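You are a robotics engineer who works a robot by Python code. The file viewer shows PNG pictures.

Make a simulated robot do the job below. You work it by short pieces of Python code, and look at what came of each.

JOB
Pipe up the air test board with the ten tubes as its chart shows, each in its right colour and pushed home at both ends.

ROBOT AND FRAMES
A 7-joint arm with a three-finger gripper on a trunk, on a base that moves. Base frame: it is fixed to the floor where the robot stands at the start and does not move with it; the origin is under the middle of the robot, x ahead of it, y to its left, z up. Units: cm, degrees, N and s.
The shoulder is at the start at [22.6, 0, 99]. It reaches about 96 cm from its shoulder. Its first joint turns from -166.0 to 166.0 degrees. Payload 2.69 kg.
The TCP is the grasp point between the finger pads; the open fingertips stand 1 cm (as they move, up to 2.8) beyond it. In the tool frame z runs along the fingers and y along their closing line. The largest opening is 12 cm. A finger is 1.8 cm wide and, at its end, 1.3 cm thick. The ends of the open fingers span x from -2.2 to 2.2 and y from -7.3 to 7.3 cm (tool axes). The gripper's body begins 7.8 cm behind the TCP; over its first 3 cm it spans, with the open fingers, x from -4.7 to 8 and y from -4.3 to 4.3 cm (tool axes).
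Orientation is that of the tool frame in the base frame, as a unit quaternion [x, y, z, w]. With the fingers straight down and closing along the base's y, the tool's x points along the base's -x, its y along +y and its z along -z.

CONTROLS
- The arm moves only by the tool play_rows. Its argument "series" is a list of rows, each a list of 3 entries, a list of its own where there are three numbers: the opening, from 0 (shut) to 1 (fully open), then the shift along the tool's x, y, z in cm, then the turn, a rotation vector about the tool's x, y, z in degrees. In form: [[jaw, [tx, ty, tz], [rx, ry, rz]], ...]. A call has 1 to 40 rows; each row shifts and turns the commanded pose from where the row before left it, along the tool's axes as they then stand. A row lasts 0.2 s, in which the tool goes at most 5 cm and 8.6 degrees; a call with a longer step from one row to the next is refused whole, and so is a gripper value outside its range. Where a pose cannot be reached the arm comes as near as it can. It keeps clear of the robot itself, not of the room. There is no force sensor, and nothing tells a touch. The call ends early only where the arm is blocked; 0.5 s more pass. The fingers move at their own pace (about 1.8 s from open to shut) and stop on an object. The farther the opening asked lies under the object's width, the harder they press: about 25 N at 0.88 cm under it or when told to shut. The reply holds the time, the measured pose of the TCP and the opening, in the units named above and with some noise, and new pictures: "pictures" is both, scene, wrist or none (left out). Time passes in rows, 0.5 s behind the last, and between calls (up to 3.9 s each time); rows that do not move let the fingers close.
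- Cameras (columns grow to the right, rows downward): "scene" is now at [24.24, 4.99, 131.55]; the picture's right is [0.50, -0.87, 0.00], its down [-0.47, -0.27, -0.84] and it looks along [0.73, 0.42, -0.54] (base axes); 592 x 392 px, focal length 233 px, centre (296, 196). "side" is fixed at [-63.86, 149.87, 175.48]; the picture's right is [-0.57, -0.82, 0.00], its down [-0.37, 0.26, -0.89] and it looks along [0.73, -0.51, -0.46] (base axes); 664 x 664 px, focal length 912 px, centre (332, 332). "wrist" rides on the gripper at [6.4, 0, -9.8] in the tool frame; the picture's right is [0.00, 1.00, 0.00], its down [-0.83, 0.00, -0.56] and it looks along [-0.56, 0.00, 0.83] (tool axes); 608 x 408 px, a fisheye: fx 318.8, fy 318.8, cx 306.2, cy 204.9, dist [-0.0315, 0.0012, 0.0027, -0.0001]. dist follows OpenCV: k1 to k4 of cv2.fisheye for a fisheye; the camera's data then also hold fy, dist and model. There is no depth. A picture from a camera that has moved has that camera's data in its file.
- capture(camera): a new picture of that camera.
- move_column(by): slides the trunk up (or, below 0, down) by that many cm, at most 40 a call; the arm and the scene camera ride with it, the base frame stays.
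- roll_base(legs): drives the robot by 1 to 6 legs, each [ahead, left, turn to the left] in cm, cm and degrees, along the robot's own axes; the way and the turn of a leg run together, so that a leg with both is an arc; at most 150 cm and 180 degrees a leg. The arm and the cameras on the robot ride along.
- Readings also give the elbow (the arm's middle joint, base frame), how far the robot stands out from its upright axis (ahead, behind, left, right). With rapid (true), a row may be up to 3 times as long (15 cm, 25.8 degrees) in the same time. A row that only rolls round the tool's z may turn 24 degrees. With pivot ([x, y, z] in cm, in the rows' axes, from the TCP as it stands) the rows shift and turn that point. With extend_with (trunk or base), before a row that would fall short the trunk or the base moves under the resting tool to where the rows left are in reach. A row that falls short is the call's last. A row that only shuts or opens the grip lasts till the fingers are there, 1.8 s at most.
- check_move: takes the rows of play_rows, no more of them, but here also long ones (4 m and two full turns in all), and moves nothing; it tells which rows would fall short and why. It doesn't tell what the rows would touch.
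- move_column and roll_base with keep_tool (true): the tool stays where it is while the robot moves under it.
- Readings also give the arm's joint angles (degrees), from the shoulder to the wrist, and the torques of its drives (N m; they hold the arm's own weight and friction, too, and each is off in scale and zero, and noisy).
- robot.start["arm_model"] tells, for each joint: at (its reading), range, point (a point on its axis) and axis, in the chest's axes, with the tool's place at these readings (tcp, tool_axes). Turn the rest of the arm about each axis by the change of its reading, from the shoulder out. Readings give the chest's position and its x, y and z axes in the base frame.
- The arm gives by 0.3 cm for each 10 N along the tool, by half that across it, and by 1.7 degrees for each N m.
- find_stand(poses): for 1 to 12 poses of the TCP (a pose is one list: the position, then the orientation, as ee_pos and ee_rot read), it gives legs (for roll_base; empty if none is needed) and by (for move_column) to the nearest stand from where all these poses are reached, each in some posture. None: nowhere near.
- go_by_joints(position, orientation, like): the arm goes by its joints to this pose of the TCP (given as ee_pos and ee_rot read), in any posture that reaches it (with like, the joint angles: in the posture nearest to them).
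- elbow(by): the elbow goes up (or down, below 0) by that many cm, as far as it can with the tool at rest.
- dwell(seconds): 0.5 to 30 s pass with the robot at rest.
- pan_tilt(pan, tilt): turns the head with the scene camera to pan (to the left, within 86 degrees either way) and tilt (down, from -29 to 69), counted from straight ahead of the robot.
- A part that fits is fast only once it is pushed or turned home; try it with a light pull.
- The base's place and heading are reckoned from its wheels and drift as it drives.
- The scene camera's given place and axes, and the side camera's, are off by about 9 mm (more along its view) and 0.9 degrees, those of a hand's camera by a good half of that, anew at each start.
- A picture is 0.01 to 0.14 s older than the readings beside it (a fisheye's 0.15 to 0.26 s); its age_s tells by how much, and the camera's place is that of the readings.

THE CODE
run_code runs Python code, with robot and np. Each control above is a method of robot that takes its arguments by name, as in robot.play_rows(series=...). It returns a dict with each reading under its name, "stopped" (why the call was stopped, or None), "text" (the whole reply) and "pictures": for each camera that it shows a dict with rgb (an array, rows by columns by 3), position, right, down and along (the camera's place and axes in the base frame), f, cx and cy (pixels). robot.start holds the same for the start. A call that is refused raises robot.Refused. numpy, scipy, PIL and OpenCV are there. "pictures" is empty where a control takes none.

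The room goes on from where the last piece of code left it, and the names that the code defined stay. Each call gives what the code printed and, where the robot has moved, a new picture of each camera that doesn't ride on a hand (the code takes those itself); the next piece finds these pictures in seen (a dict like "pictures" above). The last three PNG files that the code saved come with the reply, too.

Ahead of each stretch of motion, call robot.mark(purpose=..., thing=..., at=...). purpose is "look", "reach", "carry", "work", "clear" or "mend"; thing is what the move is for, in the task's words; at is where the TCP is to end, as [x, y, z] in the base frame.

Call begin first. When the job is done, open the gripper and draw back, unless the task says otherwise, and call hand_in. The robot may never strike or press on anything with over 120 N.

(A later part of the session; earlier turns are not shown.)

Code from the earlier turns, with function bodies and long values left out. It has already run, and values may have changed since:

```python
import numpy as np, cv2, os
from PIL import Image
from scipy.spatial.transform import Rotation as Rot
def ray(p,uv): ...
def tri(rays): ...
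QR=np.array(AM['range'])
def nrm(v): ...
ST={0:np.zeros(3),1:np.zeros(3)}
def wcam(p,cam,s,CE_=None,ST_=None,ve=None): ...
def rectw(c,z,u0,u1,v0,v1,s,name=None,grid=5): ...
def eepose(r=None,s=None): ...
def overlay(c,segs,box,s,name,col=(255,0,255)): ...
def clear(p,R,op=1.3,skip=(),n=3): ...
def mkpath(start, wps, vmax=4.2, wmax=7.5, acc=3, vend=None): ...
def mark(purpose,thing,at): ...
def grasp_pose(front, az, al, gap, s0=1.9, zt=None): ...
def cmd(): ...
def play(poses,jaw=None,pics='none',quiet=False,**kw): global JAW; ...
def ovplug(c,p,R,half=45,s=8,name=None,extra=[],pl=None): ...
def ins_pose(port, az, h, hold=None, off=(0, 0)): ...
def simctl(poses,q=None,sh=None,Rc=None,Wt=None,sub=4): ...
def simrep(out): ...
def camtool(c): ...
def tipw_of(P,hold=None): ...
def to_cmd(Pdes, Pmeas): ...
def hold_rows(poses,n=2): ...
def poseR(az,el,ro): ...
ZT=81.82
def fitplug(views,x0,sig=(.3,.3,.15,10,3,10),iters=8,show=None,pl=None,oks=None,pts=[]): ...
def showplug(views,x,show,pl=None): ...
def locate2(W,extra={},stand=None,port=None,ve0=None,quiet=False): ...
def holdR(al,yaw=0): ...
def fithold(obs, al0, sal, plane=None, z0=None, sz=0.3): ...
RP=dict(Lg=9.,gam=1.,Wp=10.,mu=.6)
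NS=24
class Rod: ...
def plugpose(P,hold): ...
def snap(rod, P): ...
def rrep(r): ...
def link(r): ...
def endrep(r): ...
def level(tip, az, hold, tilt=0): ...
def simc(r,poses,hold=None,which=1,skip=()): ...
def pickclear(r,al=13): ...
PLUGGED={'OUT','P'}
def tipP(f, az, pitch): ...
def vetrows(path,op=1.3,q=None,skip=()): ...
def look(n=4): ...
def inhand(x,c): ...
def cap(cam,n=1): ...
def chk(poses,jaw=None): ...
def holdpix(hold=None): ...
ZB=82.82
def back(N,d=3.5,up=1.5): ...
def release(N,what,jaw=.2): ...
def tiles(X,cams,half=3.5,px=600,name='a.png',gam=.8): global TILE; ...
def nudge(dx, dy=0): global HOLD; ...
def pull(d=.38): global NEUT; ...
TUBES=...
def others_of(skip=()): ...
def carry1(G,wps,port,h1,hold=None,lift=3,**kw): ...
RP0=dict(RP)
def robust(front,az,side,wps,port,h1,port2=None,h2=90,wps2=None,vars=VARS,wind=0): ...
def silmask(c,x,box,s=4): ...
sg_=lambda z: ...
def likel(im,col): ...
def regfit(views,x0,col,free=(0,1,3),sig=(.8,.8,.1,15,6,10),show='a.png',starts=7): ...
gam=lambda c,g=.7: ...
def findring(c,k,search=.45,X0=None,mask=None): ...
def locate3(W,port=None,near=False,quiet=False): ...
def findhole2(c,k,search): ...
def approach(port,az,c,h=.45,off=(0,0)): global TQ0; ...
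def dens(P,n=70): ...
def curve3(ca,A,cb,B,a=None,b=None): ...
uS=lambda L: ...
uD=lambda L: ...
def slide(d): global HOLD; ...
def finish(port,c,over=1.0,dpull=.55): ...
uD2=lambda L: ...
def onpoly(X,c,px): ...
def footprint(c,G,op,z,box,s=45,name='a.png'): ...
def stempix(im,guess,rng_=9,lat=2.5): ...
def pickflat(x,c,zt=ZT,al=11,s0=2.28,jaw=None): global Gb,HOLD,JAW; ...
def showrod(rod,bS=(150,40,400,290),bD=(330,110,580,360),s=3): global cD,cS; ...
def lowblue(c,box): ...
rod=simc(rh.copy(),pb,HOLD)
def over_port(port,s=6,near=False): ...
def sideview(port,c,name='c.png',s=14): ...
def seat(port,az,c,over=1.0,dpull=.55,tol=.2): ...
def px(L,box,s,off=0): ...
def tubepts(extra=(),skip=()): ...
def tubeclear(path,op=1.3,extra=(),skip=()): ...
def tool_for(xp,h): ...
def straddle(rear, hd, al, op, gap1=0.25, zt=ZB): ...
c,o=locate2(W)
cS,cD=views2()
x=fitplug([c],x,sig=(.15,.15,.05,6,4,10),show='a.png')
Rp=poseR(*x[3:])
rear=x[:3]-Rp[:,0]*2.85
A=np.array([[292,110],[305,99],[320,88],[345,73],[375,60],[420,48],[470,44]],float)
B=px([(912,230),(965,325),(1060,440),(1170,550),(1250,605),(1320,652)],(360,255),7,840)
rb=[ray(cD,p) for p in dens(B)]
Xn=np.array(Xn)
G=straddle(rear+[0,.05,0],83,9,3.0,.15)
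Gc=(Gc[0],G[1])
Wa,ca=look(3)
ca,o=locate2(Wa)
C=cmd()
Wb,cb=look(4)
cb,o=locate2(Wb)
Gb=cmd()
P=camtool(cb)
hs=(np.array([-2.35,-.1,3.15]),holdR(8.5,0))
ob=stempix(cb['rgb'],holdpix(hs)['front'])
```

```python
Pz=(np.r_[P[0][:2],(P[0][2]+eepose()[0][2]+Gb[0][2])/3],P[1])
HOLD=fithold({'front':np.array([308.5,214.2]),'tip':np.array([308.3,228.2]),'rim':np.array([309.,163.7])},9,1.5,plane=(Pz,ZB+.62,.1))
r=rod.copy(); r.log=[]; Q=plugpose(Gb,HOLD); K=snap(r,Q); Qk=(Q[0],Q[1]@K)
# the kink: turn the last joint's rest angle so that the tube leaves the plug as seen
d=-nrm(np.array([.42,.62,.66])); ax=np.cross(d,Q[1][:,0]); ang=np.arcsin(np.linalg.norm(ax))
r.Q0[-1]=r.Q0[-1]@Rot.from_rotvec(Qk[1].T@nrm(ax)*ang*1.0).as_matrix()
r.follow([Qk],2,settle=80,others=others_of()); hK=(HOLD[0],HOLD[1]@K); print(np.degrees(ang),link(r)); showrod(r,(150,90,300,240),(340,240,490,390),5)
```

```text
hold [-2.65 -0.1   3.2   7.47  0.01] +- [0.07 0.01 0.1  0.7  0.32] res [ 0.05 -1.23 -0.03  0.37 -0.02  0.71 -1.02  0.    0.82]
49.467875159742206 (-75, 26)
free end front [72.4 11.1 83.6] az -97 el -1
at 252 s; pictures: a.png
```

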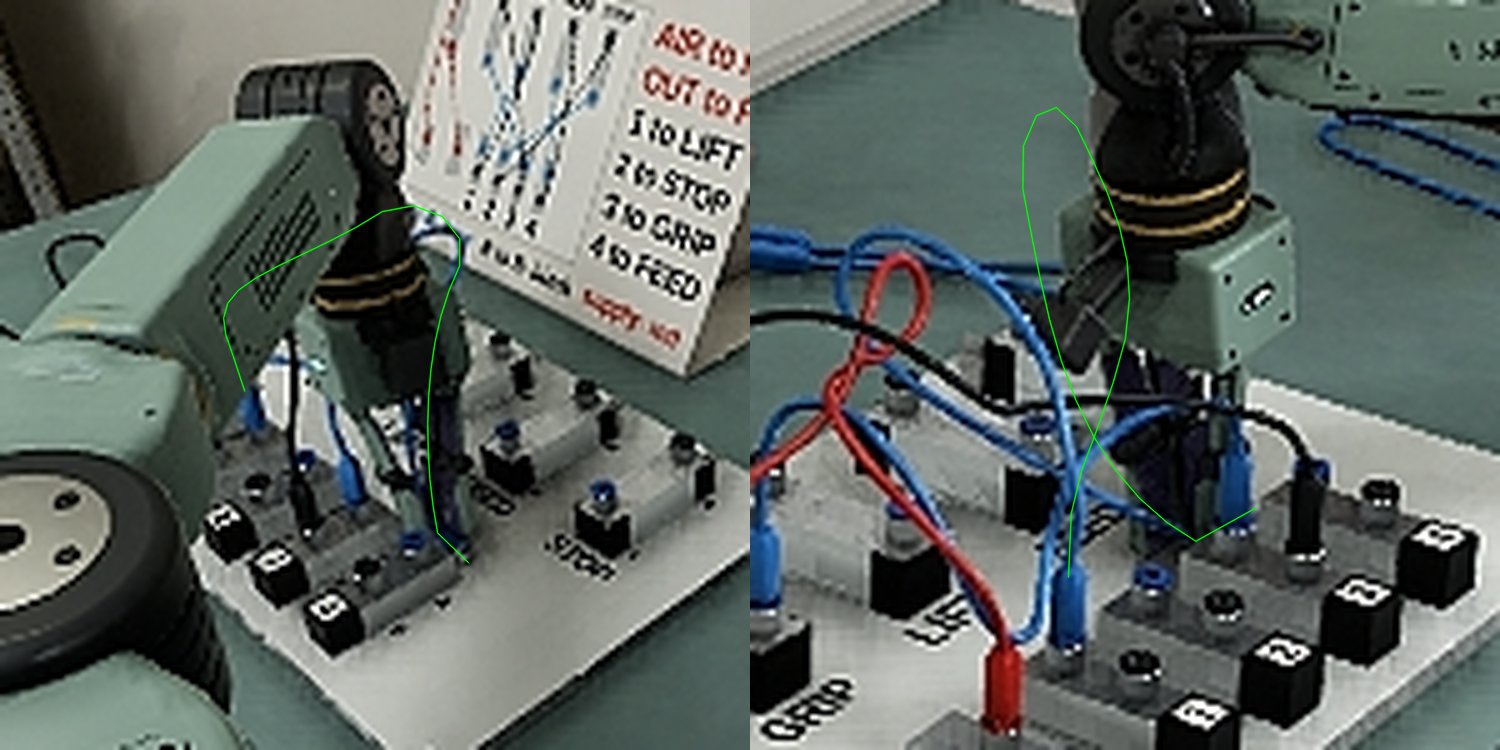

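```python
t0=tipw_of(Gb)[0]; print(t0)
path=mkpath(Gb,[level(t0+[.3,-.2,2],83,HOLD,84),level([74.5,10.5,88.5],85,HOLD,55),level([78,16,91.5],88,HOLD,18),ins_pose('LA',90,2.6)],wmax=7.8)
vetrows(path); tubeclear(path,1.3); print(chk(path)); r2=r.copy(); simc(r2,path+[ins_pose('LA',90,-1.5)],hK,2); print(link(r2),rrep(r2)); print(np.round(r2.pts()[:NS+1:2]).astype(int).tolist())
```

```text
[72.2   9.61 83.59]
  end q [ -36.  106.  118.   85.  155.   82. -114.] psi 59 min margin 8.7 max step 9 arm (8.8, 'SA') err 0.01
  rows 15 hand ((0.66, 'pair', 'board'), 0) psi [86, 85, 84, 82, 79, 76, 73, 71, 68, 65, 63, 61, 60, 59, 59]
  tubes {'R1': (6.6, 14, 'pair'), 'GA': (3.1, 2, 'links'), 'GB': (4.0, 2, 'cam')}
every row is in reach
(25, 2) apex [ 72.  14. 105.] minz 94.1 E 162 tw -1
[[69, 29, 92], [69, 28, 96], [69, 26, 99], [70, 23, 101], [70, 20, 103], [70, 17, 105], [72, 14, 105], [74, 13, 102], [76, 15, 100], [78, 18, 98], [80, 20, 95], [81, 23, 93], [80, 25, 90]]
at 252 s; pictures: scene, side
```

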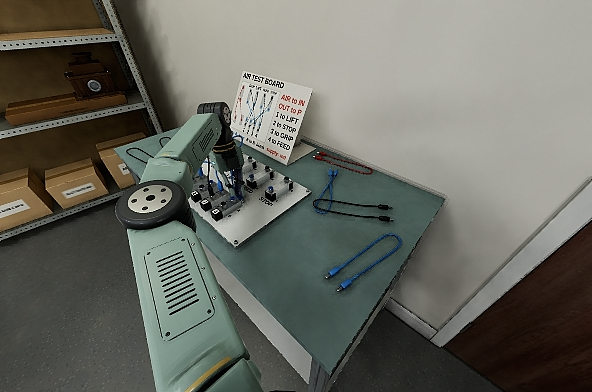

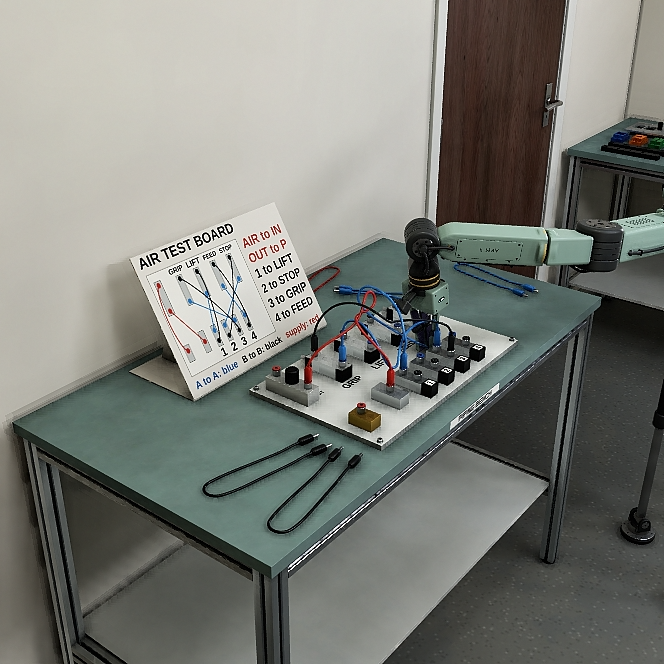

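```python
print(clear(*ins_pose('LA',90,-1.5),n=4))
mark('carry','second end of the blue tube from 1A to LIFT A',ins_pose('LA',90,-1.5)[0]); play(hold_rows(path),0); W,c=over_port('LA'); sideview('LA',c)
```

```text
[(0.46, 'pair', 'LA'), (0.89, 'panel', 'FA'), (0.91, 'panel', 'cylF'), (1.32, 'flange', 'SA')]
t 256.2 tcp [80.38 22.27 94.4 ] err [ 0.08  0.03 -0.06] rot err [-0.42 -0.13  0.01] open 1.32 
   q [-36.8, 104.6, 115.7, 85.3, 157.0, 82.0, -112.7] psi 61 cz 103.31 tq [0.26, 21.34, -9.06, -3.23, 1.83, 0.79, -0.13]
seen ['2A', 'LA'] corr [-0.1  -0.13  0.08  0.06 -0.02  0.1 ] res 0.18
tip rel LA [-0.05  0.04  2.43] axis [-0.  0. -1.]
stem seen minus model {'front': array([-1.12, -1.  ]), 'tip': array([-0.9 , -1.56])}
at 256 s; pictures: scene, side, b.png, a.png, c.png
```

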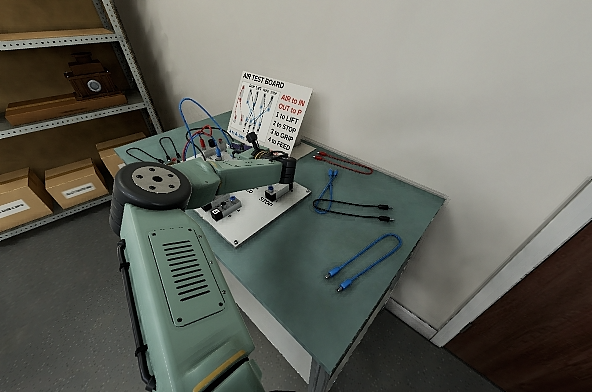

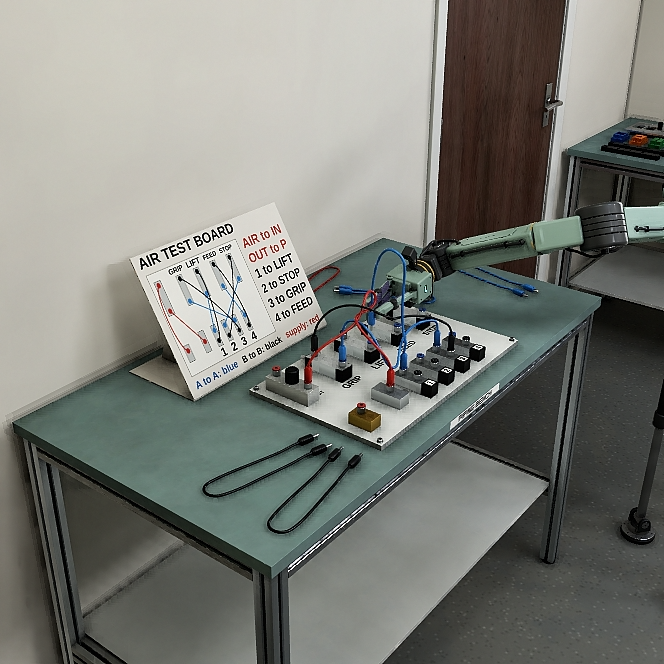

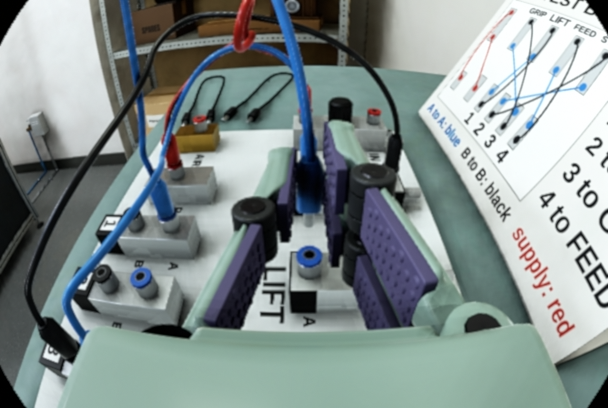

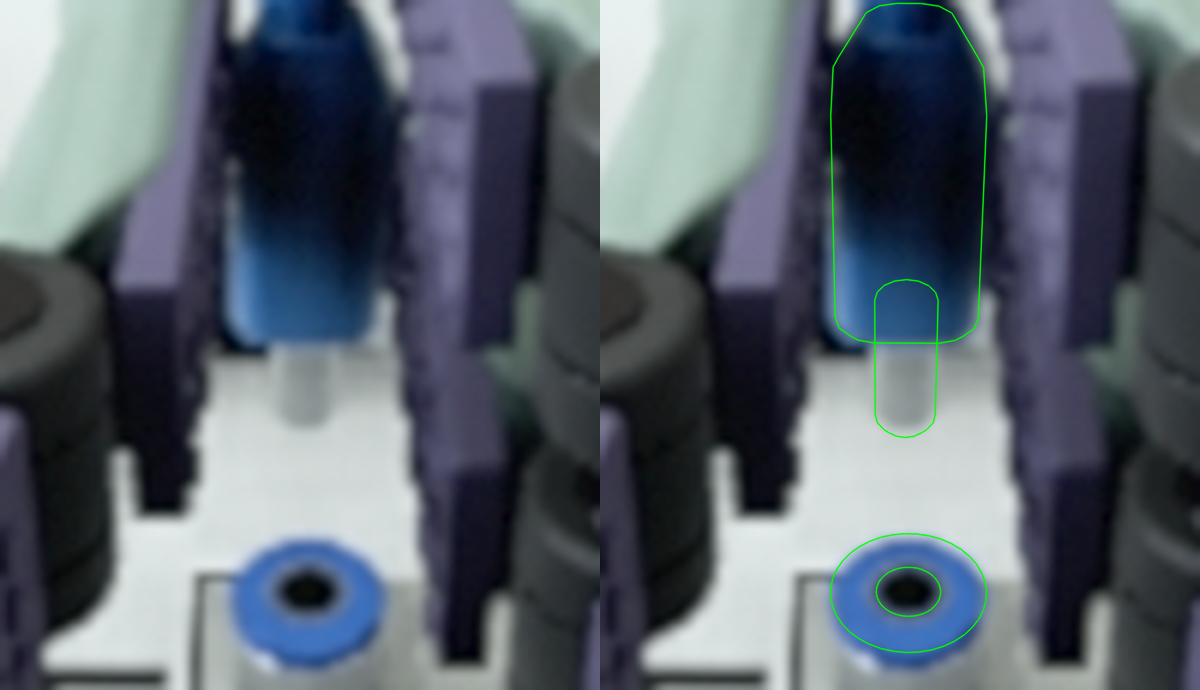

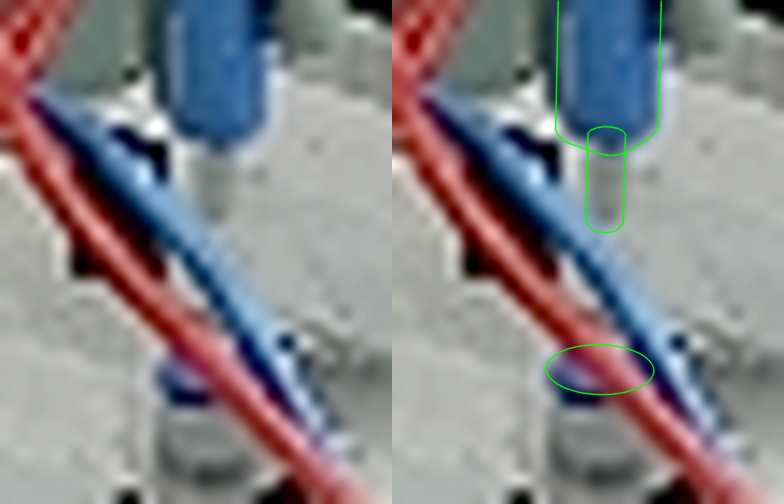

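```python
nudge(-.6); slide(.06); mark('work','second end of the blue tube in LIFT A',ins_pose('LA',90,-1.5)[0]); W,c=seat('LA',90,c,over=1.05,dpull=.42)
```

```text
HOLD [-2.62 -0.13  3.15]
home clearance [(0.42, 'pair', 'LA'), (0.85, 'panel', 'FA'), (0.86, 'panel', 'cylF')]
seen ['2A', 'LA'] corr [-0.03 -0.08  0.26  0.04  0.04  0.11] res 0.21
tip rel LA [0.06 0.05 0.28] axis [-0. -0. -1.]
entered: F [0.6  1.62 2.83]
pushed: F [-1.25 -0.45 16.01] ee z 90.51 err [0.08 0.11 0.9 ]
tip rel [ 0.06 -0.01 -1.39]
pull: up 1.43 F [ 0.47  1.94 -6.68] ee z 90.57
at 261 s; pictures: scene, side, a.png, b.png
```

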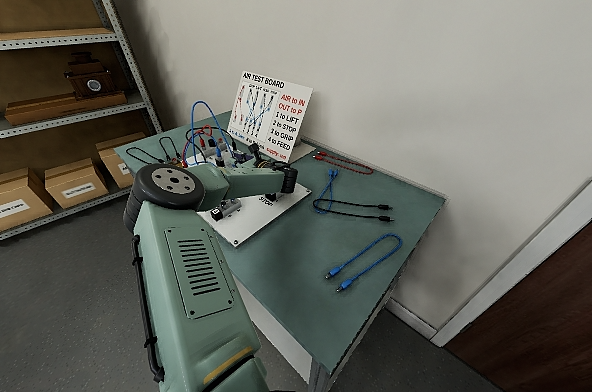

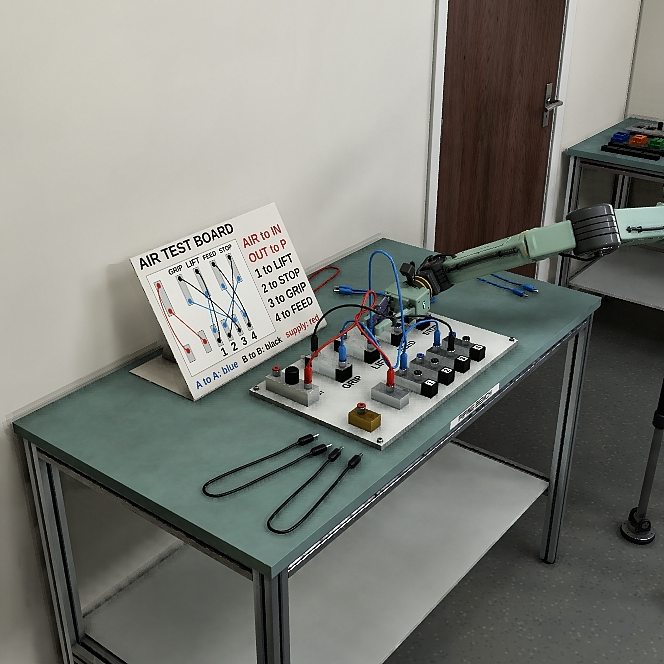

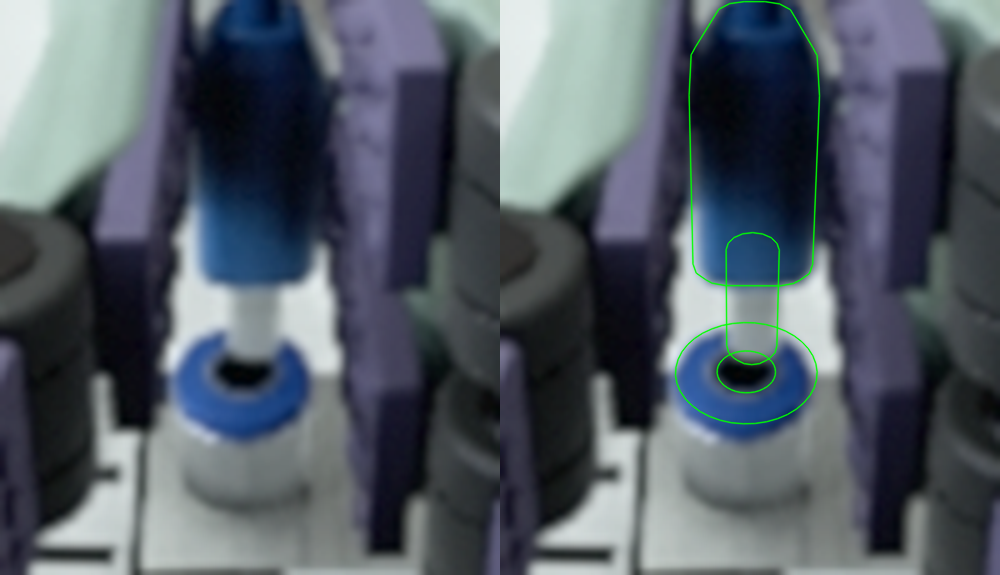

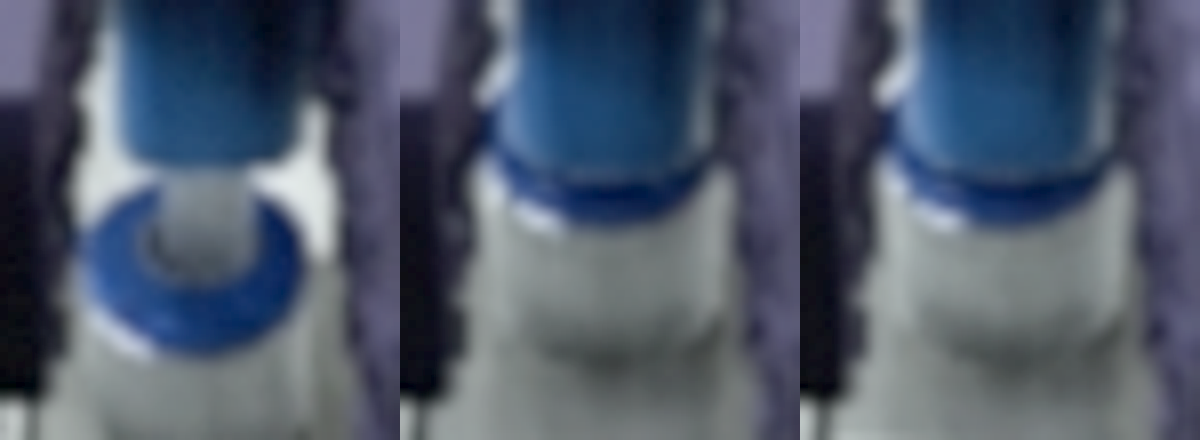

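```python
PLUGGED.add('LA'); cS,cD=wcam(cap('scene',6),'scene',max(ST)),wcam(cap('side',6),'side',0)
rectw(gam(cS),ZT+.5,58,122,-38,18,17,'a.png',5); rectw(gam(cD),ZT+.5,58,122,-38,18,17,'b.png',5)
```

```text
at 261 s; pictures: a.png, b.png
```

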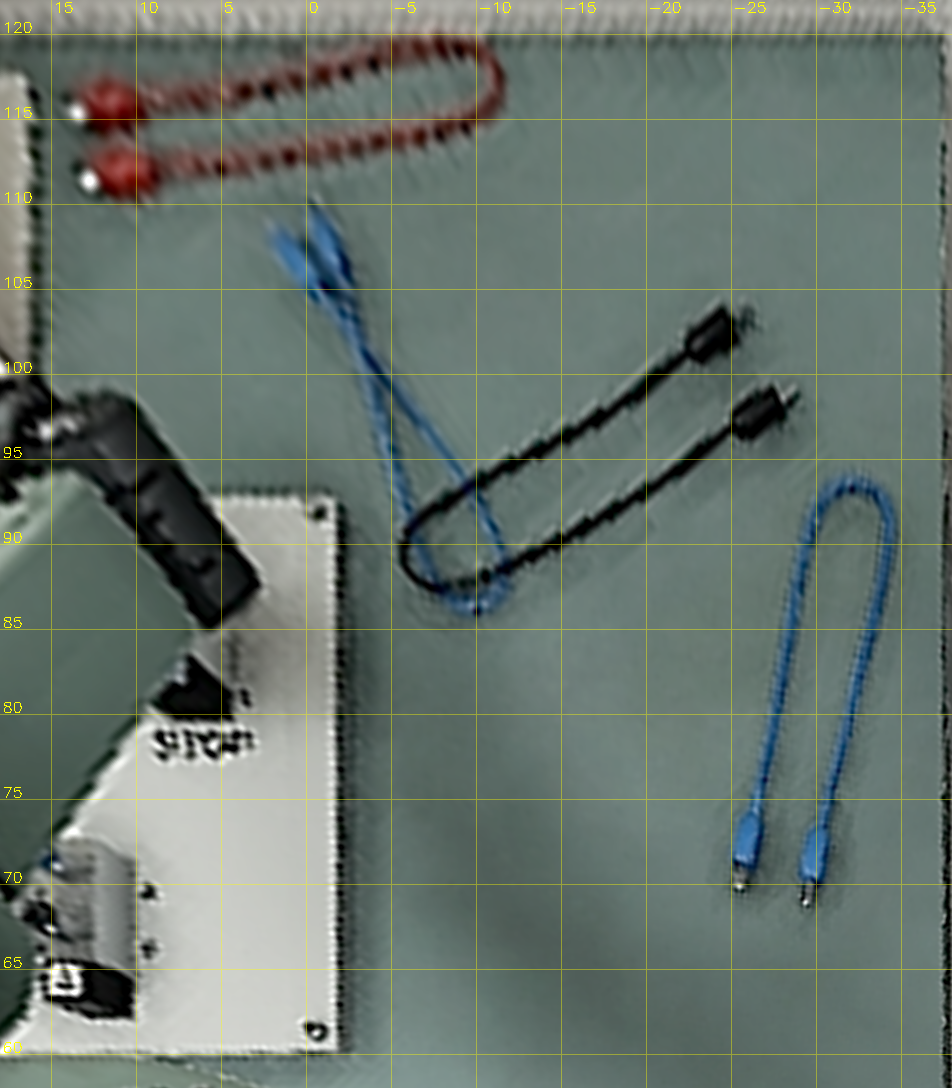

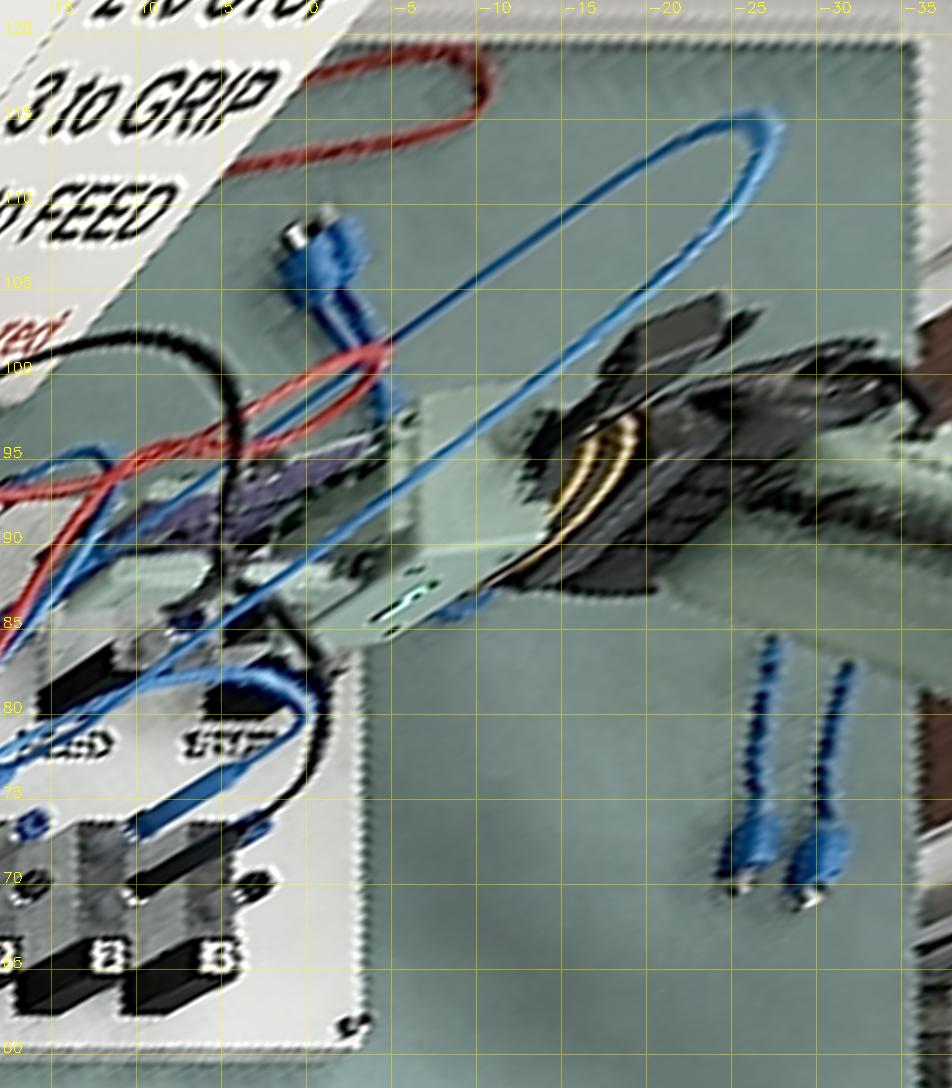

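```python
xk=regfit([cS],[98.2,-27.9,ZT+.62,-60,0,0],'black',show='a.png')
N=NEUT; G=grasp_pose(xk[:3],xk[3],11,.03,2.25); pre=(G[0]-G[1][:,2]*7,G[1]); hd=xk[3]+180
path=mkpath(N,[back(N),tipP([83,11,95],95,28),tipP([92,-10,96],108,68),pre],wmax=7.8); o=vetrows(path,2.4); print(chk(path)); qpre=o[-1][0]
```

```text
region fit [ 98.2  -27.71  82.44 -55.96   0.     0.  ] score 15.1
  end q [ -15.   90.   72.   82.   86.   99. -146.] psi 103 min margin 3.0 max step 10 arm (6.5, 'SA') err 0.01
  rows 17 hand ((0.58, 'single', 'LAplug'), 0) psi [58, 59, 65, 71, 79, 87, 94, 101, 103]
every row is in reach
at 261 s; pictures: scene, side, a.png
```

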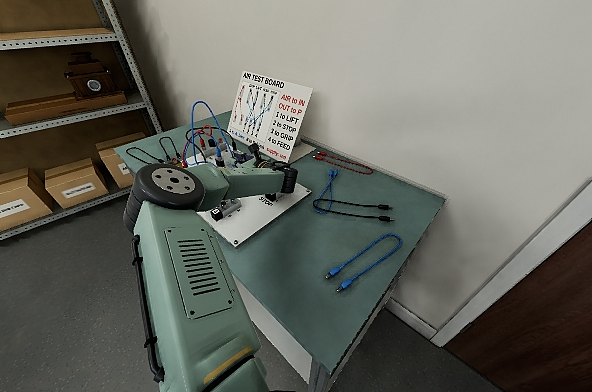

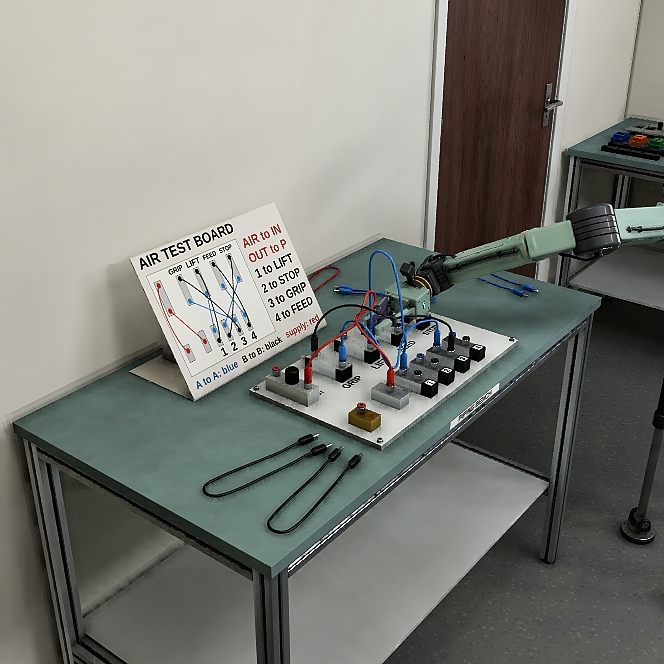

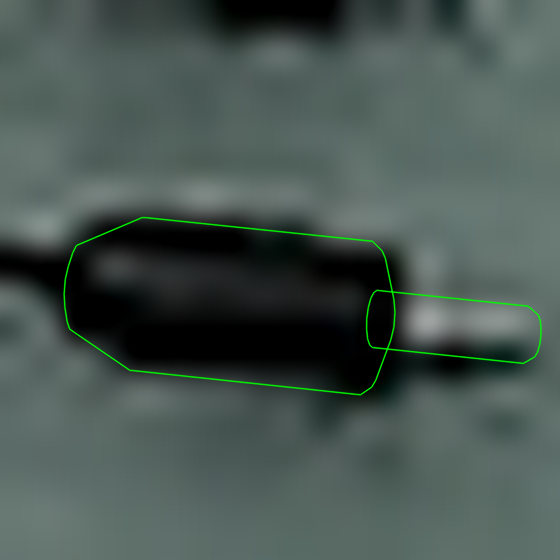

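```python
release(N,'blue tube end in LIFT A',.19); mark('reach','black tube for 1B to LIFT B',G[0]); play(hold_rows(path),.19)
W,c=look(3); Image.fromarray(W['rgb']).save('b.png'); x=regfit([c],xk,'black',show=None); x=fitplug([c],x,sig=(.15,.15,.02,5,.5,1),show='a.png')
cS,cD=wcam(cap('scene',4),'scene',max(ST)),wcam(cap('side',4),'side',0)
A=overlay(gam(cS),[],(160,90,290,220),6.4,None); B=overlay(gam(cD),[],(340,240,470,370),6.4,None); Image.fromarray(np.hstack([A,B])).save('c.png')
```

```text
t 265.4 tcp [ 95.73 -24.21  92.1 ] err [-0.18 -0.04 -0.13] rot err [0.39 0.07 0.12] open 2.33 
   q [-16.8, 96.6, 80.0, 82.1, 78.1, 92.1, -144.7] psi 93 cz 103.35 tq [-0.56, 19.22, -10.85, 0.45, -0.08, -0.29, -0.1]
region fit [ 98.22 -28.    82.44 -58.64   0.     0.  ] score 41.5
plug [ 98.2  -28.    82.44 -57.14  -0.    -0.01] +- [0.06 0.06 0.02 1.76 0.5  0.99]
at 265 s; pictures: scene, side, b.png, a.png, c.png
```

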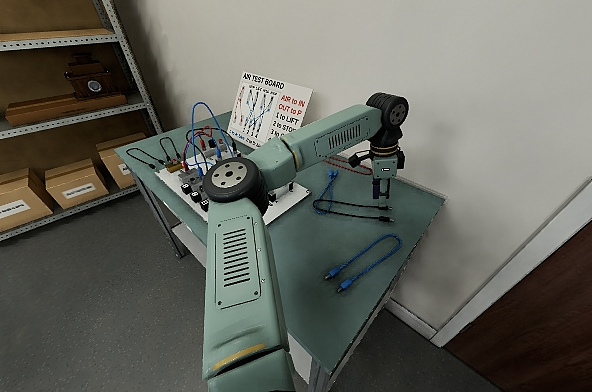

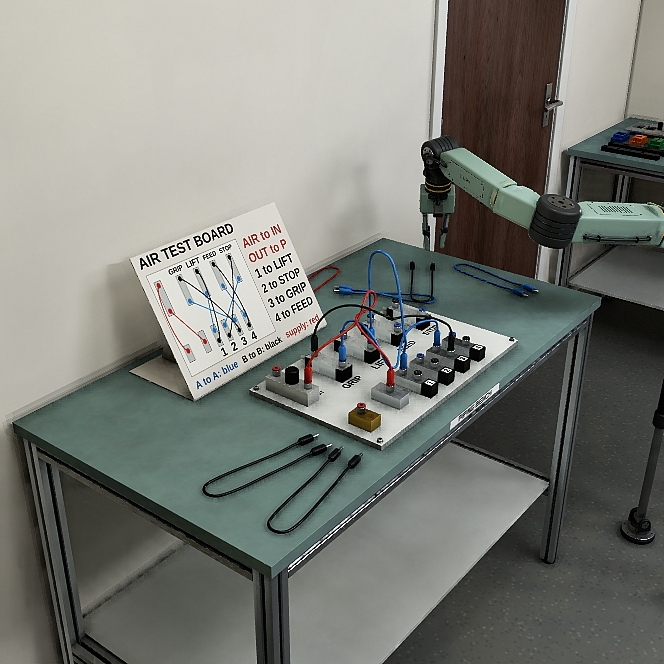

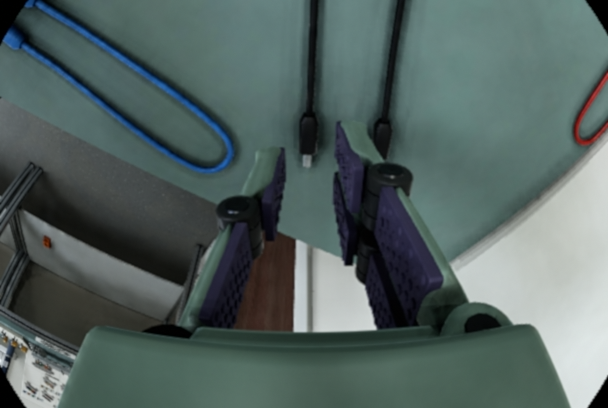

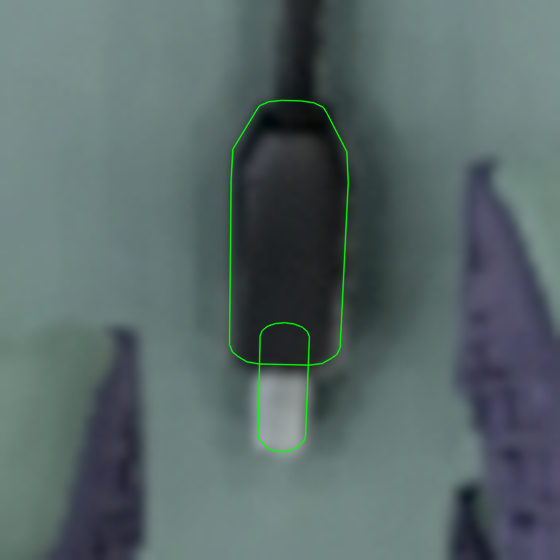

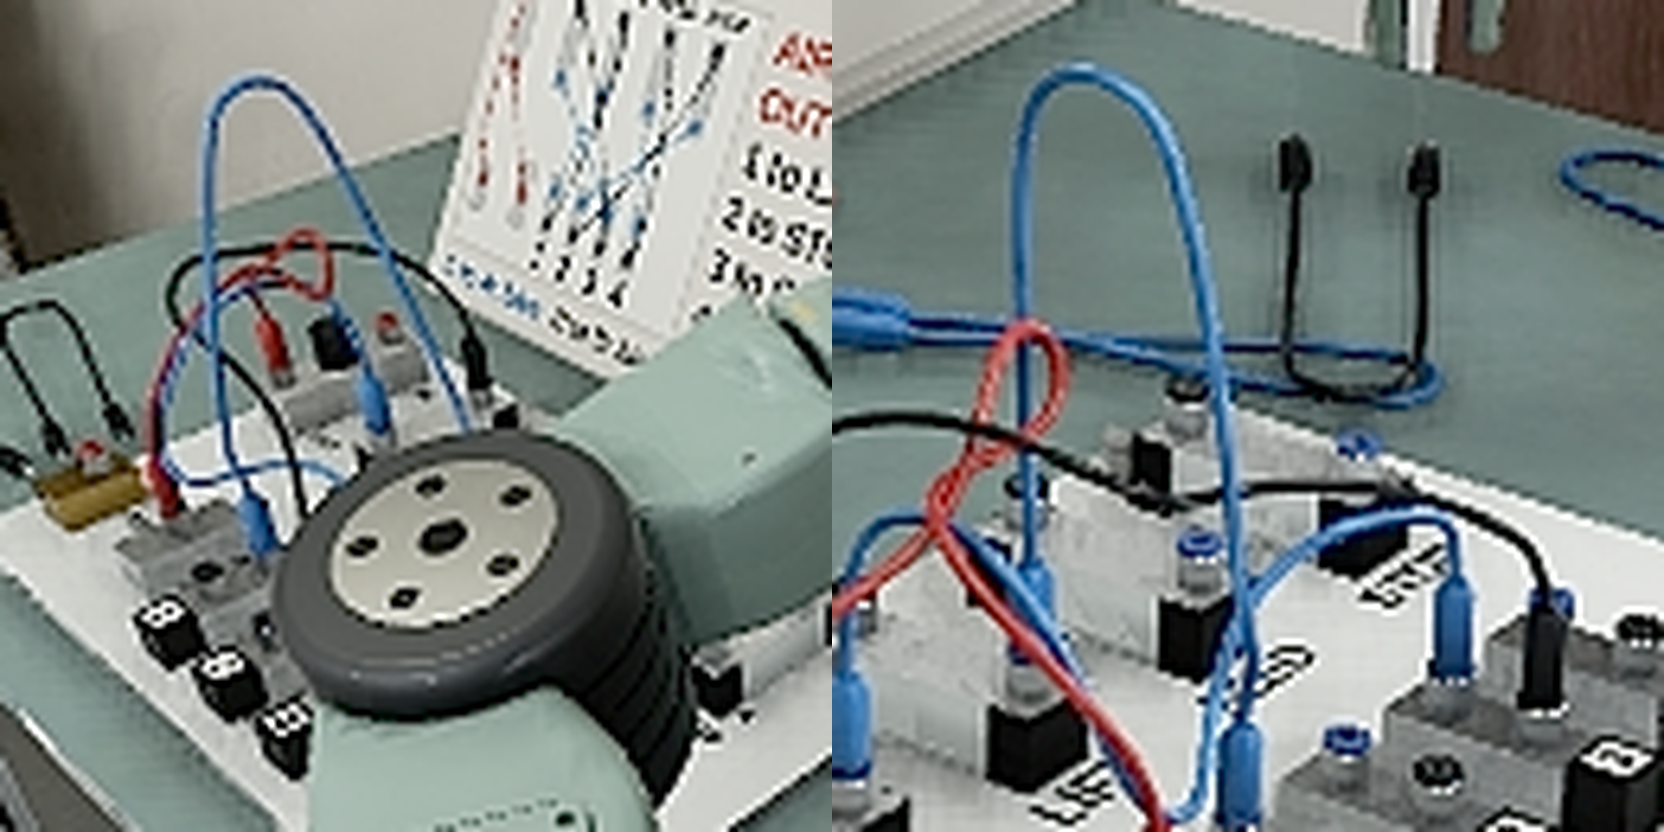

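```python
A=px([(245,490),(222,400),(210,290),(208,180),(222,100),(258,78),(305,105),(350,190),(405,300),(455,400),(480,450)],(160,90),6.4)
B=px([(1245,720),(1243,600),(1228,450),(1205,290),(1170,140),(1125,80),(1075,70),(1030,120),(1020,250),(1023,420),(1032,560)],(340,240),6.4,832)
TUBES['LA']=curve3(cS,A,cD,B,'1A','LA')
x[1]-=.05; xa,cb=pickflat(x,c,s0=2.3)
```

```text
length 42.9 [[69, 29, 91], [70, 29, 97], [71, 29, 103], [73, 29, 109], [78, 29, 108], [79, 28, 102], [80, 26, 96], [81, 25, 90]]
grasp [ 96.67 -25.49  85.36] [(0.03, 'pair', 'table'), (16.86, 'cam', 'board'), (17.1, 'cam', 'screws')]
t 267.4 tcp [ 96.67 -25.46  85.39] err [0.   0.04 0.03] rot err [ 0.29  0.18 -0.11] open 2.33 
   q [-15.8, 91.9, 84.8, 83.6, 82.2, 86.7, -144.6] psi 93 cz 103.35 tq [-0.94, 19.59, -11.46, 0.91, -0.11, -0.38, -0.16]
in hand: front [-2.16 -0.07  3.32] lean 10.9 yaw -0.1 s0 2.12
moved [-0.07  0.17]
shift [-0.08  0.16  0.  ]
t 268.3 tcp [ 96.44 -25.3   85.37] err [-0.14  0.04  0.01] rot err [0.38 0.28 0.39] open 1.31 
   q [-16.0, 91.9, 84.7, 83.7, 82.1, 86.8, -144.0] psi 93 cz 103.35 tq [-0.46, 19.36, -11.35, 0.67, -0.13, -0.2, -0.1]
hold [-2.31 -0.14  3.37 10.88  0.37] +- [0.05 0.02 0.07 0.6  1.01] res [ 0.03 -0.02 -0.03  0.02  0.02  0.12 -0.  ]
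at 268 s; pictures: scene, side, a.png
```

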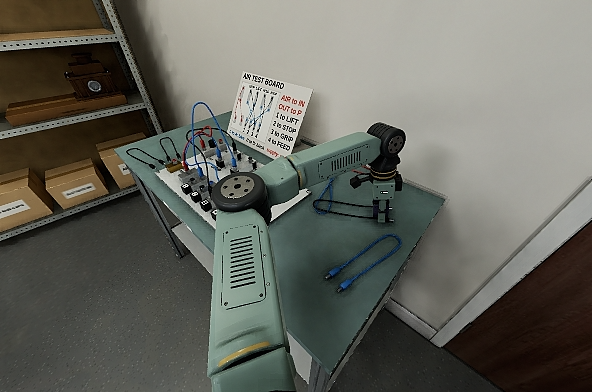

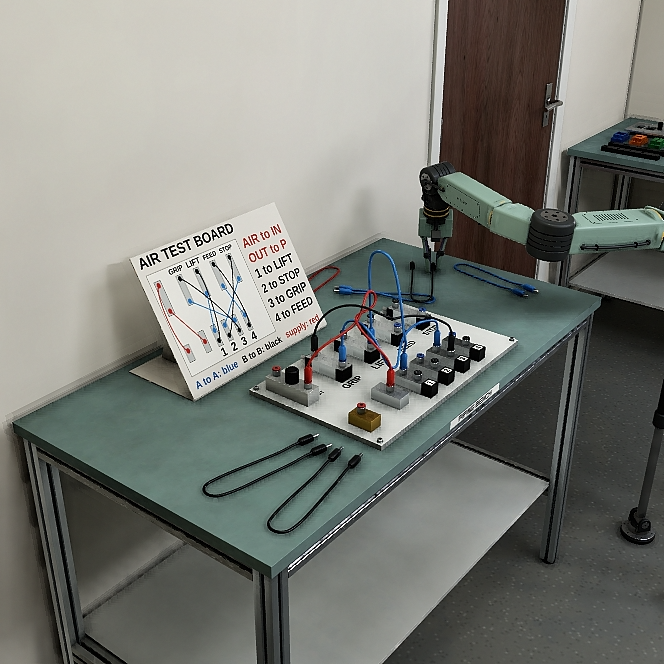

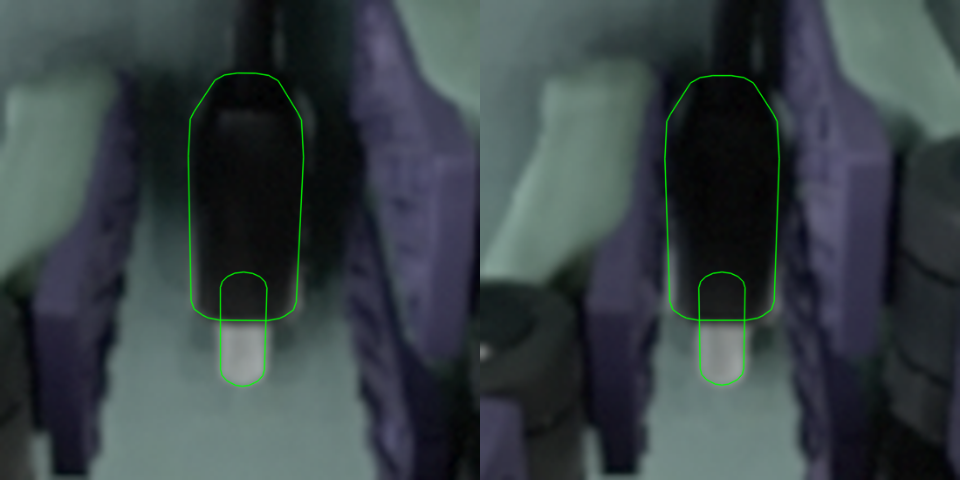

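```python
def sim1(wps,port,h1,side=-1,v={},G=None,hold=None,trace=False,lift=3):
    G=G or Gb; hold=hold or HOLD; RP.update(RP0); RP.update(v); path=carry1(G,wps,port,h1,hold,lift); r=Rod(*plugpose(G,hold),side)
    simc(r,path+[ins_pose(port,h1,-1.5,hold)],hold); L=list(r.log); r.follow([plugpose(ins_pose(port,h1,-1.5,hold),hold)],others=others_of(),settle=40); RP.update(RP0)
    if trace: print('  free plug',[np.round(X[NS]).astype(int).tolist() for X in L[::2]]); print('  apex',[np.round(X[12]).astype(int).tolist() for X in L[:16:2]])
    print(v,endrep(r),pickclear(r),link(r)); return r,path
import time; t0=time.time()
wA=[([95,-27,97],118,85),([88,-25,112],100,68),([78,-15,119],70,50),([70,-7,119.8],50,42),([69,-4,115],46,34),([64,6,107],38,15),([61.5,20,97],22,3)]
r,path=sim1(wA,'1B',15,trace=True); print(time.time()-t0); vetrows(path); tubeclear(path)
```

```text
free plug [[100, -23, 82], [100, -23, 82], [100, -23, 83], [100, -23, 83], [99, -22, 84], [98, -21, 85], [93, -17, 86], [89, -11, 86], [83, -7, 86], [83, -5, 85], [82, -4, 85], [82, -3, 84], [81, -2, 83], [81, -2, 83], [81, -2, 83], [81, -2, 83]]
  apex [[87, -7, 82], [86, -8, 82], [83, -10, 83], [83, -11, 89], [84, -11, 95], [85, -11, 99], [83, -7, 102], [81, -3, 104]]
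{} free end front [78.9 -4.6 82.4] az -66 el 14 (3.78, 'pair', 'cylS') (3, 2)
1.3465907573699951
  end q [-63.  60.  40.  65.  79.  64.  58.] psi 146 min margin 0.0 max step 13 arm (16.1, 'table') err 4.76
  rows 31 hand ((0.92, 'pair', 'table'), 0) psi [93, 92, 88, 78, 81, 93, 111, 130, 142, 146, 146]
  tubes {'R1': (6.0, 30, 'single'), 'GA': (4.1, 30, 'pair'), 'GB': (3.9, 29, 'pair'), 'LA': (3.0, 30, 'pair')}
at 268 s; pictures: none, as the robot has not moved
```

```python
def up(wps,v={},side=-1,lift=3,G=None,hold=None,**kw):
    G=G or Gb; hold=hold or HOLD; RP.update(RP0); RP.update(v); p=mkpath(G,[(G[0]+[0,0,lift],G[1])]+[level(t,hh,hold,tl) for t,hh,tl in wps],**kw); r=Rod(*plugpose(G,hold),side); simc(r,p,hold); RP.update(RP0)
    print('  free plug',[np.round(X[NS]).astype(int).tolist() for X in r.log[::2]]); print(' ',endrep(r),'low %.1f'%r.pts()[:,2].min()); return r,p
r,p=up(wA[:3]+[([65,-7,119.8],50,42)]); o=vetrows(p); print(np.round([a[0] for a in o[::2]])); print(QR.T); print(chk(p))
```

```text
free plug [[100, -23, 82], [100, -23, 82], [100, -23, 83], [100, -23, 83], [99, -22, 84], [98, -21, 85], [93, -16, 86], [87, -10, 86], [81, -6, 86], [78, -4, 86]]
  free end front [74.  -2.5 83.3] az -71 el 82 low 82.1
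  end q [-62. 110.  37. 103.  86. 112. -51.] psi 109 min margin 0.0 max step 9 arm (17.0, 'table') err 4.53
  rows 19 hand ((0.9, 'pair', 'table'), 0) psi [93, 92, 91, 88, 79, 78, 81, 88, 102, 109]
[[ -16.   93.   84.   84.   82.   87. -145.]
 [ -16.   97.   81.   82.   78.   92. -144.]
 [ -17.  104.   77.   80.   74.  101. -139.]
 [ -15.  112.   74.   75.   72.  110. -131.]
 [ -16.  122.   76.   74.   70.  115. -119.]
 [ -24.  124.   71.   82.   75.  115. -105.]
 [ -33.  124.   63.   88.   82.  115.  -88.]
 [ -46.  122.   51.   94.   85.  114.  -71.]
 [ -58.  114.   40.  102.   86.  113.  -57.]
 [ -62.  110.   37.  103.   86.  112.  -51.]]
[[-164.  -66. -147.    2. -164. -115. -172.]
 [ 164.  124.  147.  147.  164.  115.  172.]]
would fall short: row 10, 11, 12 (row 10: joint 2, 6 at its end (1 is at the shoulder); short by 3.5 cm and 7.0 degrees; another posture of the arm reaches the last pose; with extend_with the robot looks for a place from which the rows are in reach)
at 268 s; pictures: scene, side
```

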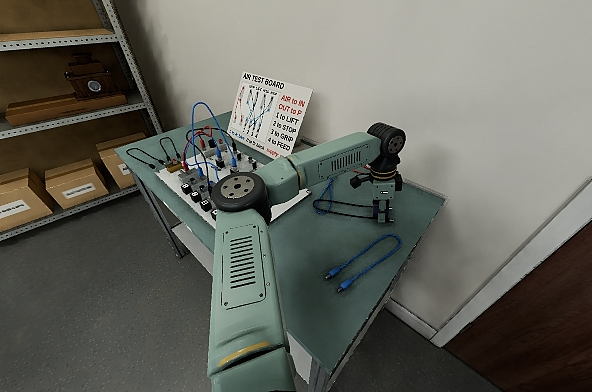

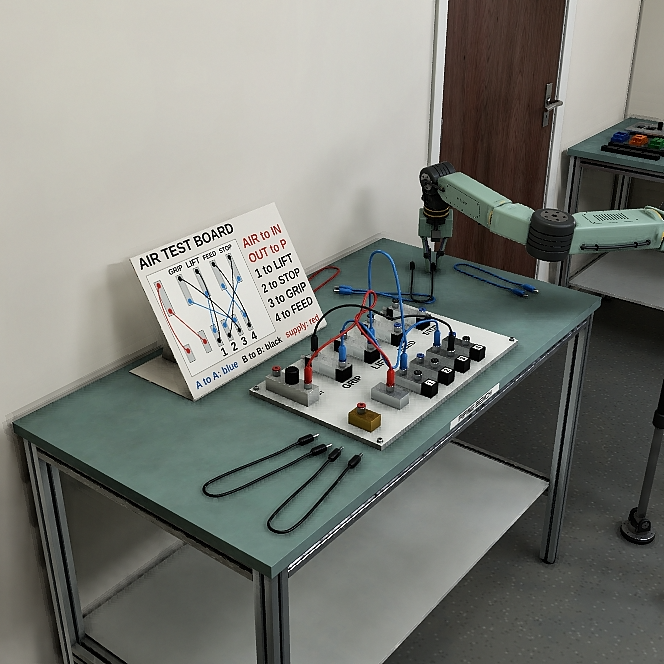

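```python
w1=[([93,-28,95],115,80),([83,-28,108],98,60),([72,-21,118],72,44),([65,-7,121.5],50,38)]
r,p=up(w1); print('  apex',[np.round(X[12]).astype(int).tolist() for X in r.log[::2]]); o=vetrows(p); print(chk(p))
r_,_=up(w1,{'mu':.3})
```

```text
free plug [[100, -23, 82], [100, -23, 82], [100, -24, 83], [100, -24, 83], [99, -23, 83], [96, -22, 85], [87, -18, 86], [77, -11, 86], [74, -4, 87], [73, -1, 88]]
  free end front [73.1 -0.9 84.7] az -44 el 87 low 83.5
  apex [[87, -7, 82], [86, -8, 82], [85, -9, 83], [82, -13, 86], [82, -14, 92], [81, -14, 98], [77, -10, 103], [72, -5, 106], [70, 2, 108], [70, 4, 108]]
  end q [-63. 111.  35. 104.  87. 111. -51.] psi 109 min margin 0.1 max step 11 arm (17.0, 'table') err 5.20
  rows 19 hand ((0.83, 'pair', 'table'), 0) psi [93, 92, 88, 84, 74, 74, 76, 83, 102, 109]
would fall short: row 10, 11, 12, 13 (row 10: joint 2, 6 at its end (1 is at the shoulder); short by 3.2 cm and 5.0 degrees; another posture of the arm reaches the last pose; with extend_with the robot looks for a place from which the rows are in reach)
  free plug [[100, -23, 82], [100, -23, 82], [100, -24, 83], [100, -24, 83], [98, -22, 83], [93, -20, 85], [86, -17, 86], [77, -10, 86], [74, -3, 87], [73, -1, 88]]
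  free end front [72.8 -0.8 84.7] az -75 el 88 low 83.5
at 268 s; pictures: scene, side
```

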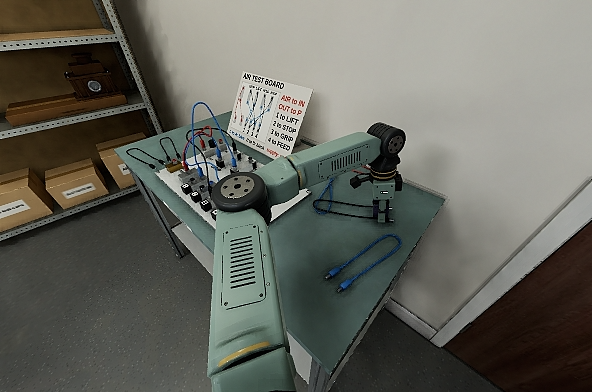

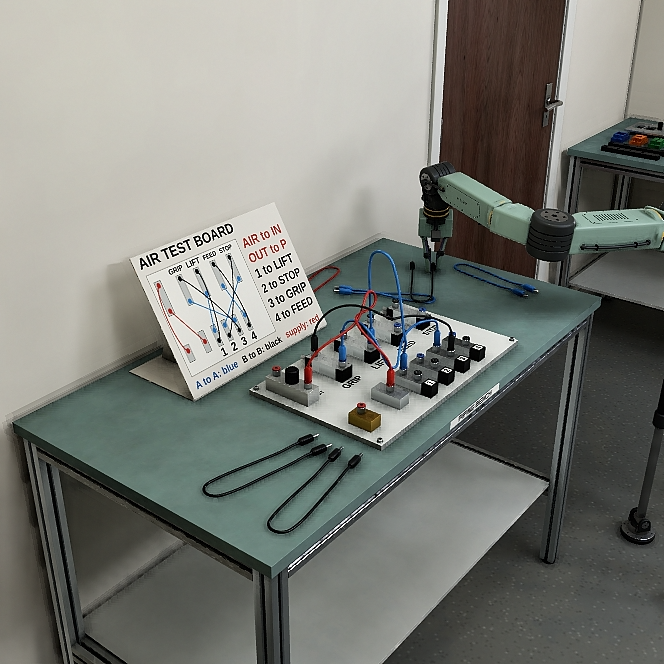

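```python
for (h2,t2),(h3,t3) in [((98,45),(72,32)),((85,52),(58,40)),((85,42),(60,32)),((75,55),(50,42))]:
    w1=[([93,-28,95],112,75),([82,-28,108],h2,t2),([71,-21,117.5],h3,t3),([65,-7,121.5],50,36)]
    print((h2,t2),(h3,t3)); r,p=up(w1); o=simctl(p); simrep(o); print('  ',chk(p)[:90])
```

```text
(98, 45) (72, 32)
  free plug [[100, -23, 82], [100, -23, 82], [100, -24, 83], [100, -24, 83], [99, -24, 83], [96, -22, 85], [86, -18, 86], [75, -10, 86], [73, -4, 88], [73, -2, 88]]
  free end front [72.8 -1.1 84.9] az -78 el 88 low 83.7
  end q [-63. 110.  34. 106.  89. 111. -51.] psi 110 min margin 0.0 max step 12 arm (17.0, 'table') err 7.99
   would fall short: row 9, 10, 11, 12 (row 9: joint 2, 6 at its end (1 is at the shoulder); 
(85, 52) (58, 40)
  free plug [[100, -23, 82], [100, -23, 82], [100, -23, 83], [100, -23, 83], [100, -24, 83], [99, -24, 84], [94, -22, 85], [83, -16, 86], [75, -7, 87], [73, -2, 88]]
  free end front [73.  -0.9 85. ] az -43 el 87 low 83.7
  end q [-61. 109.  33. 106.  90. 112. -51.] psi 113 min margin 0.0 max step 10 arm (17.0, 'table') err 2.16
   would fall short: row 11, 12 (row 11: joint 2, 6 at its end (1 is at the shoulder); short 
(85, 42) (60, 32)
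  free plug [[100, -23, 82], [100, -23, 82], [101, -24, 83], [101, -24, 83], [101, -24, 83], [100, -24, 84], [94, -22, 85], [81, -16, 86], [74, -8, 87], [73, -2, 88]]
  free end front [73.  -1.  84.9] az -45 el 87 low 83.7
  end q [-61. 109.  33. 106.  91. 113. -51.] psi 113 min margin 0.0 max step 10 arm (17.0, 'table') err 4.20
   would fall short: row 10, 11, 12 (row 10: joint 2, 6 at its end (1 is at the shoulder); sh
(75, 55) (50, 42)
  free plug [[100, -23, 82], [100, -23, 82], [101, -24, 83], [101, -24, 83], [101, -24, 83], [100, -24, 84], [97, -23, 85], [85, -18, 86], [75, -8, 87], [73, -2, 88]]
  free end front [73.  -0.8 84.9] az -42 el 87 low 83.7
  end q [-61. 109.  33. 106.  91. 113. -51.] psi 113 min margin 0.0 max step 9 arm (17.0, 'table') err 0.01
   every row is in reach
at 268 s; pictures: scene, side
```

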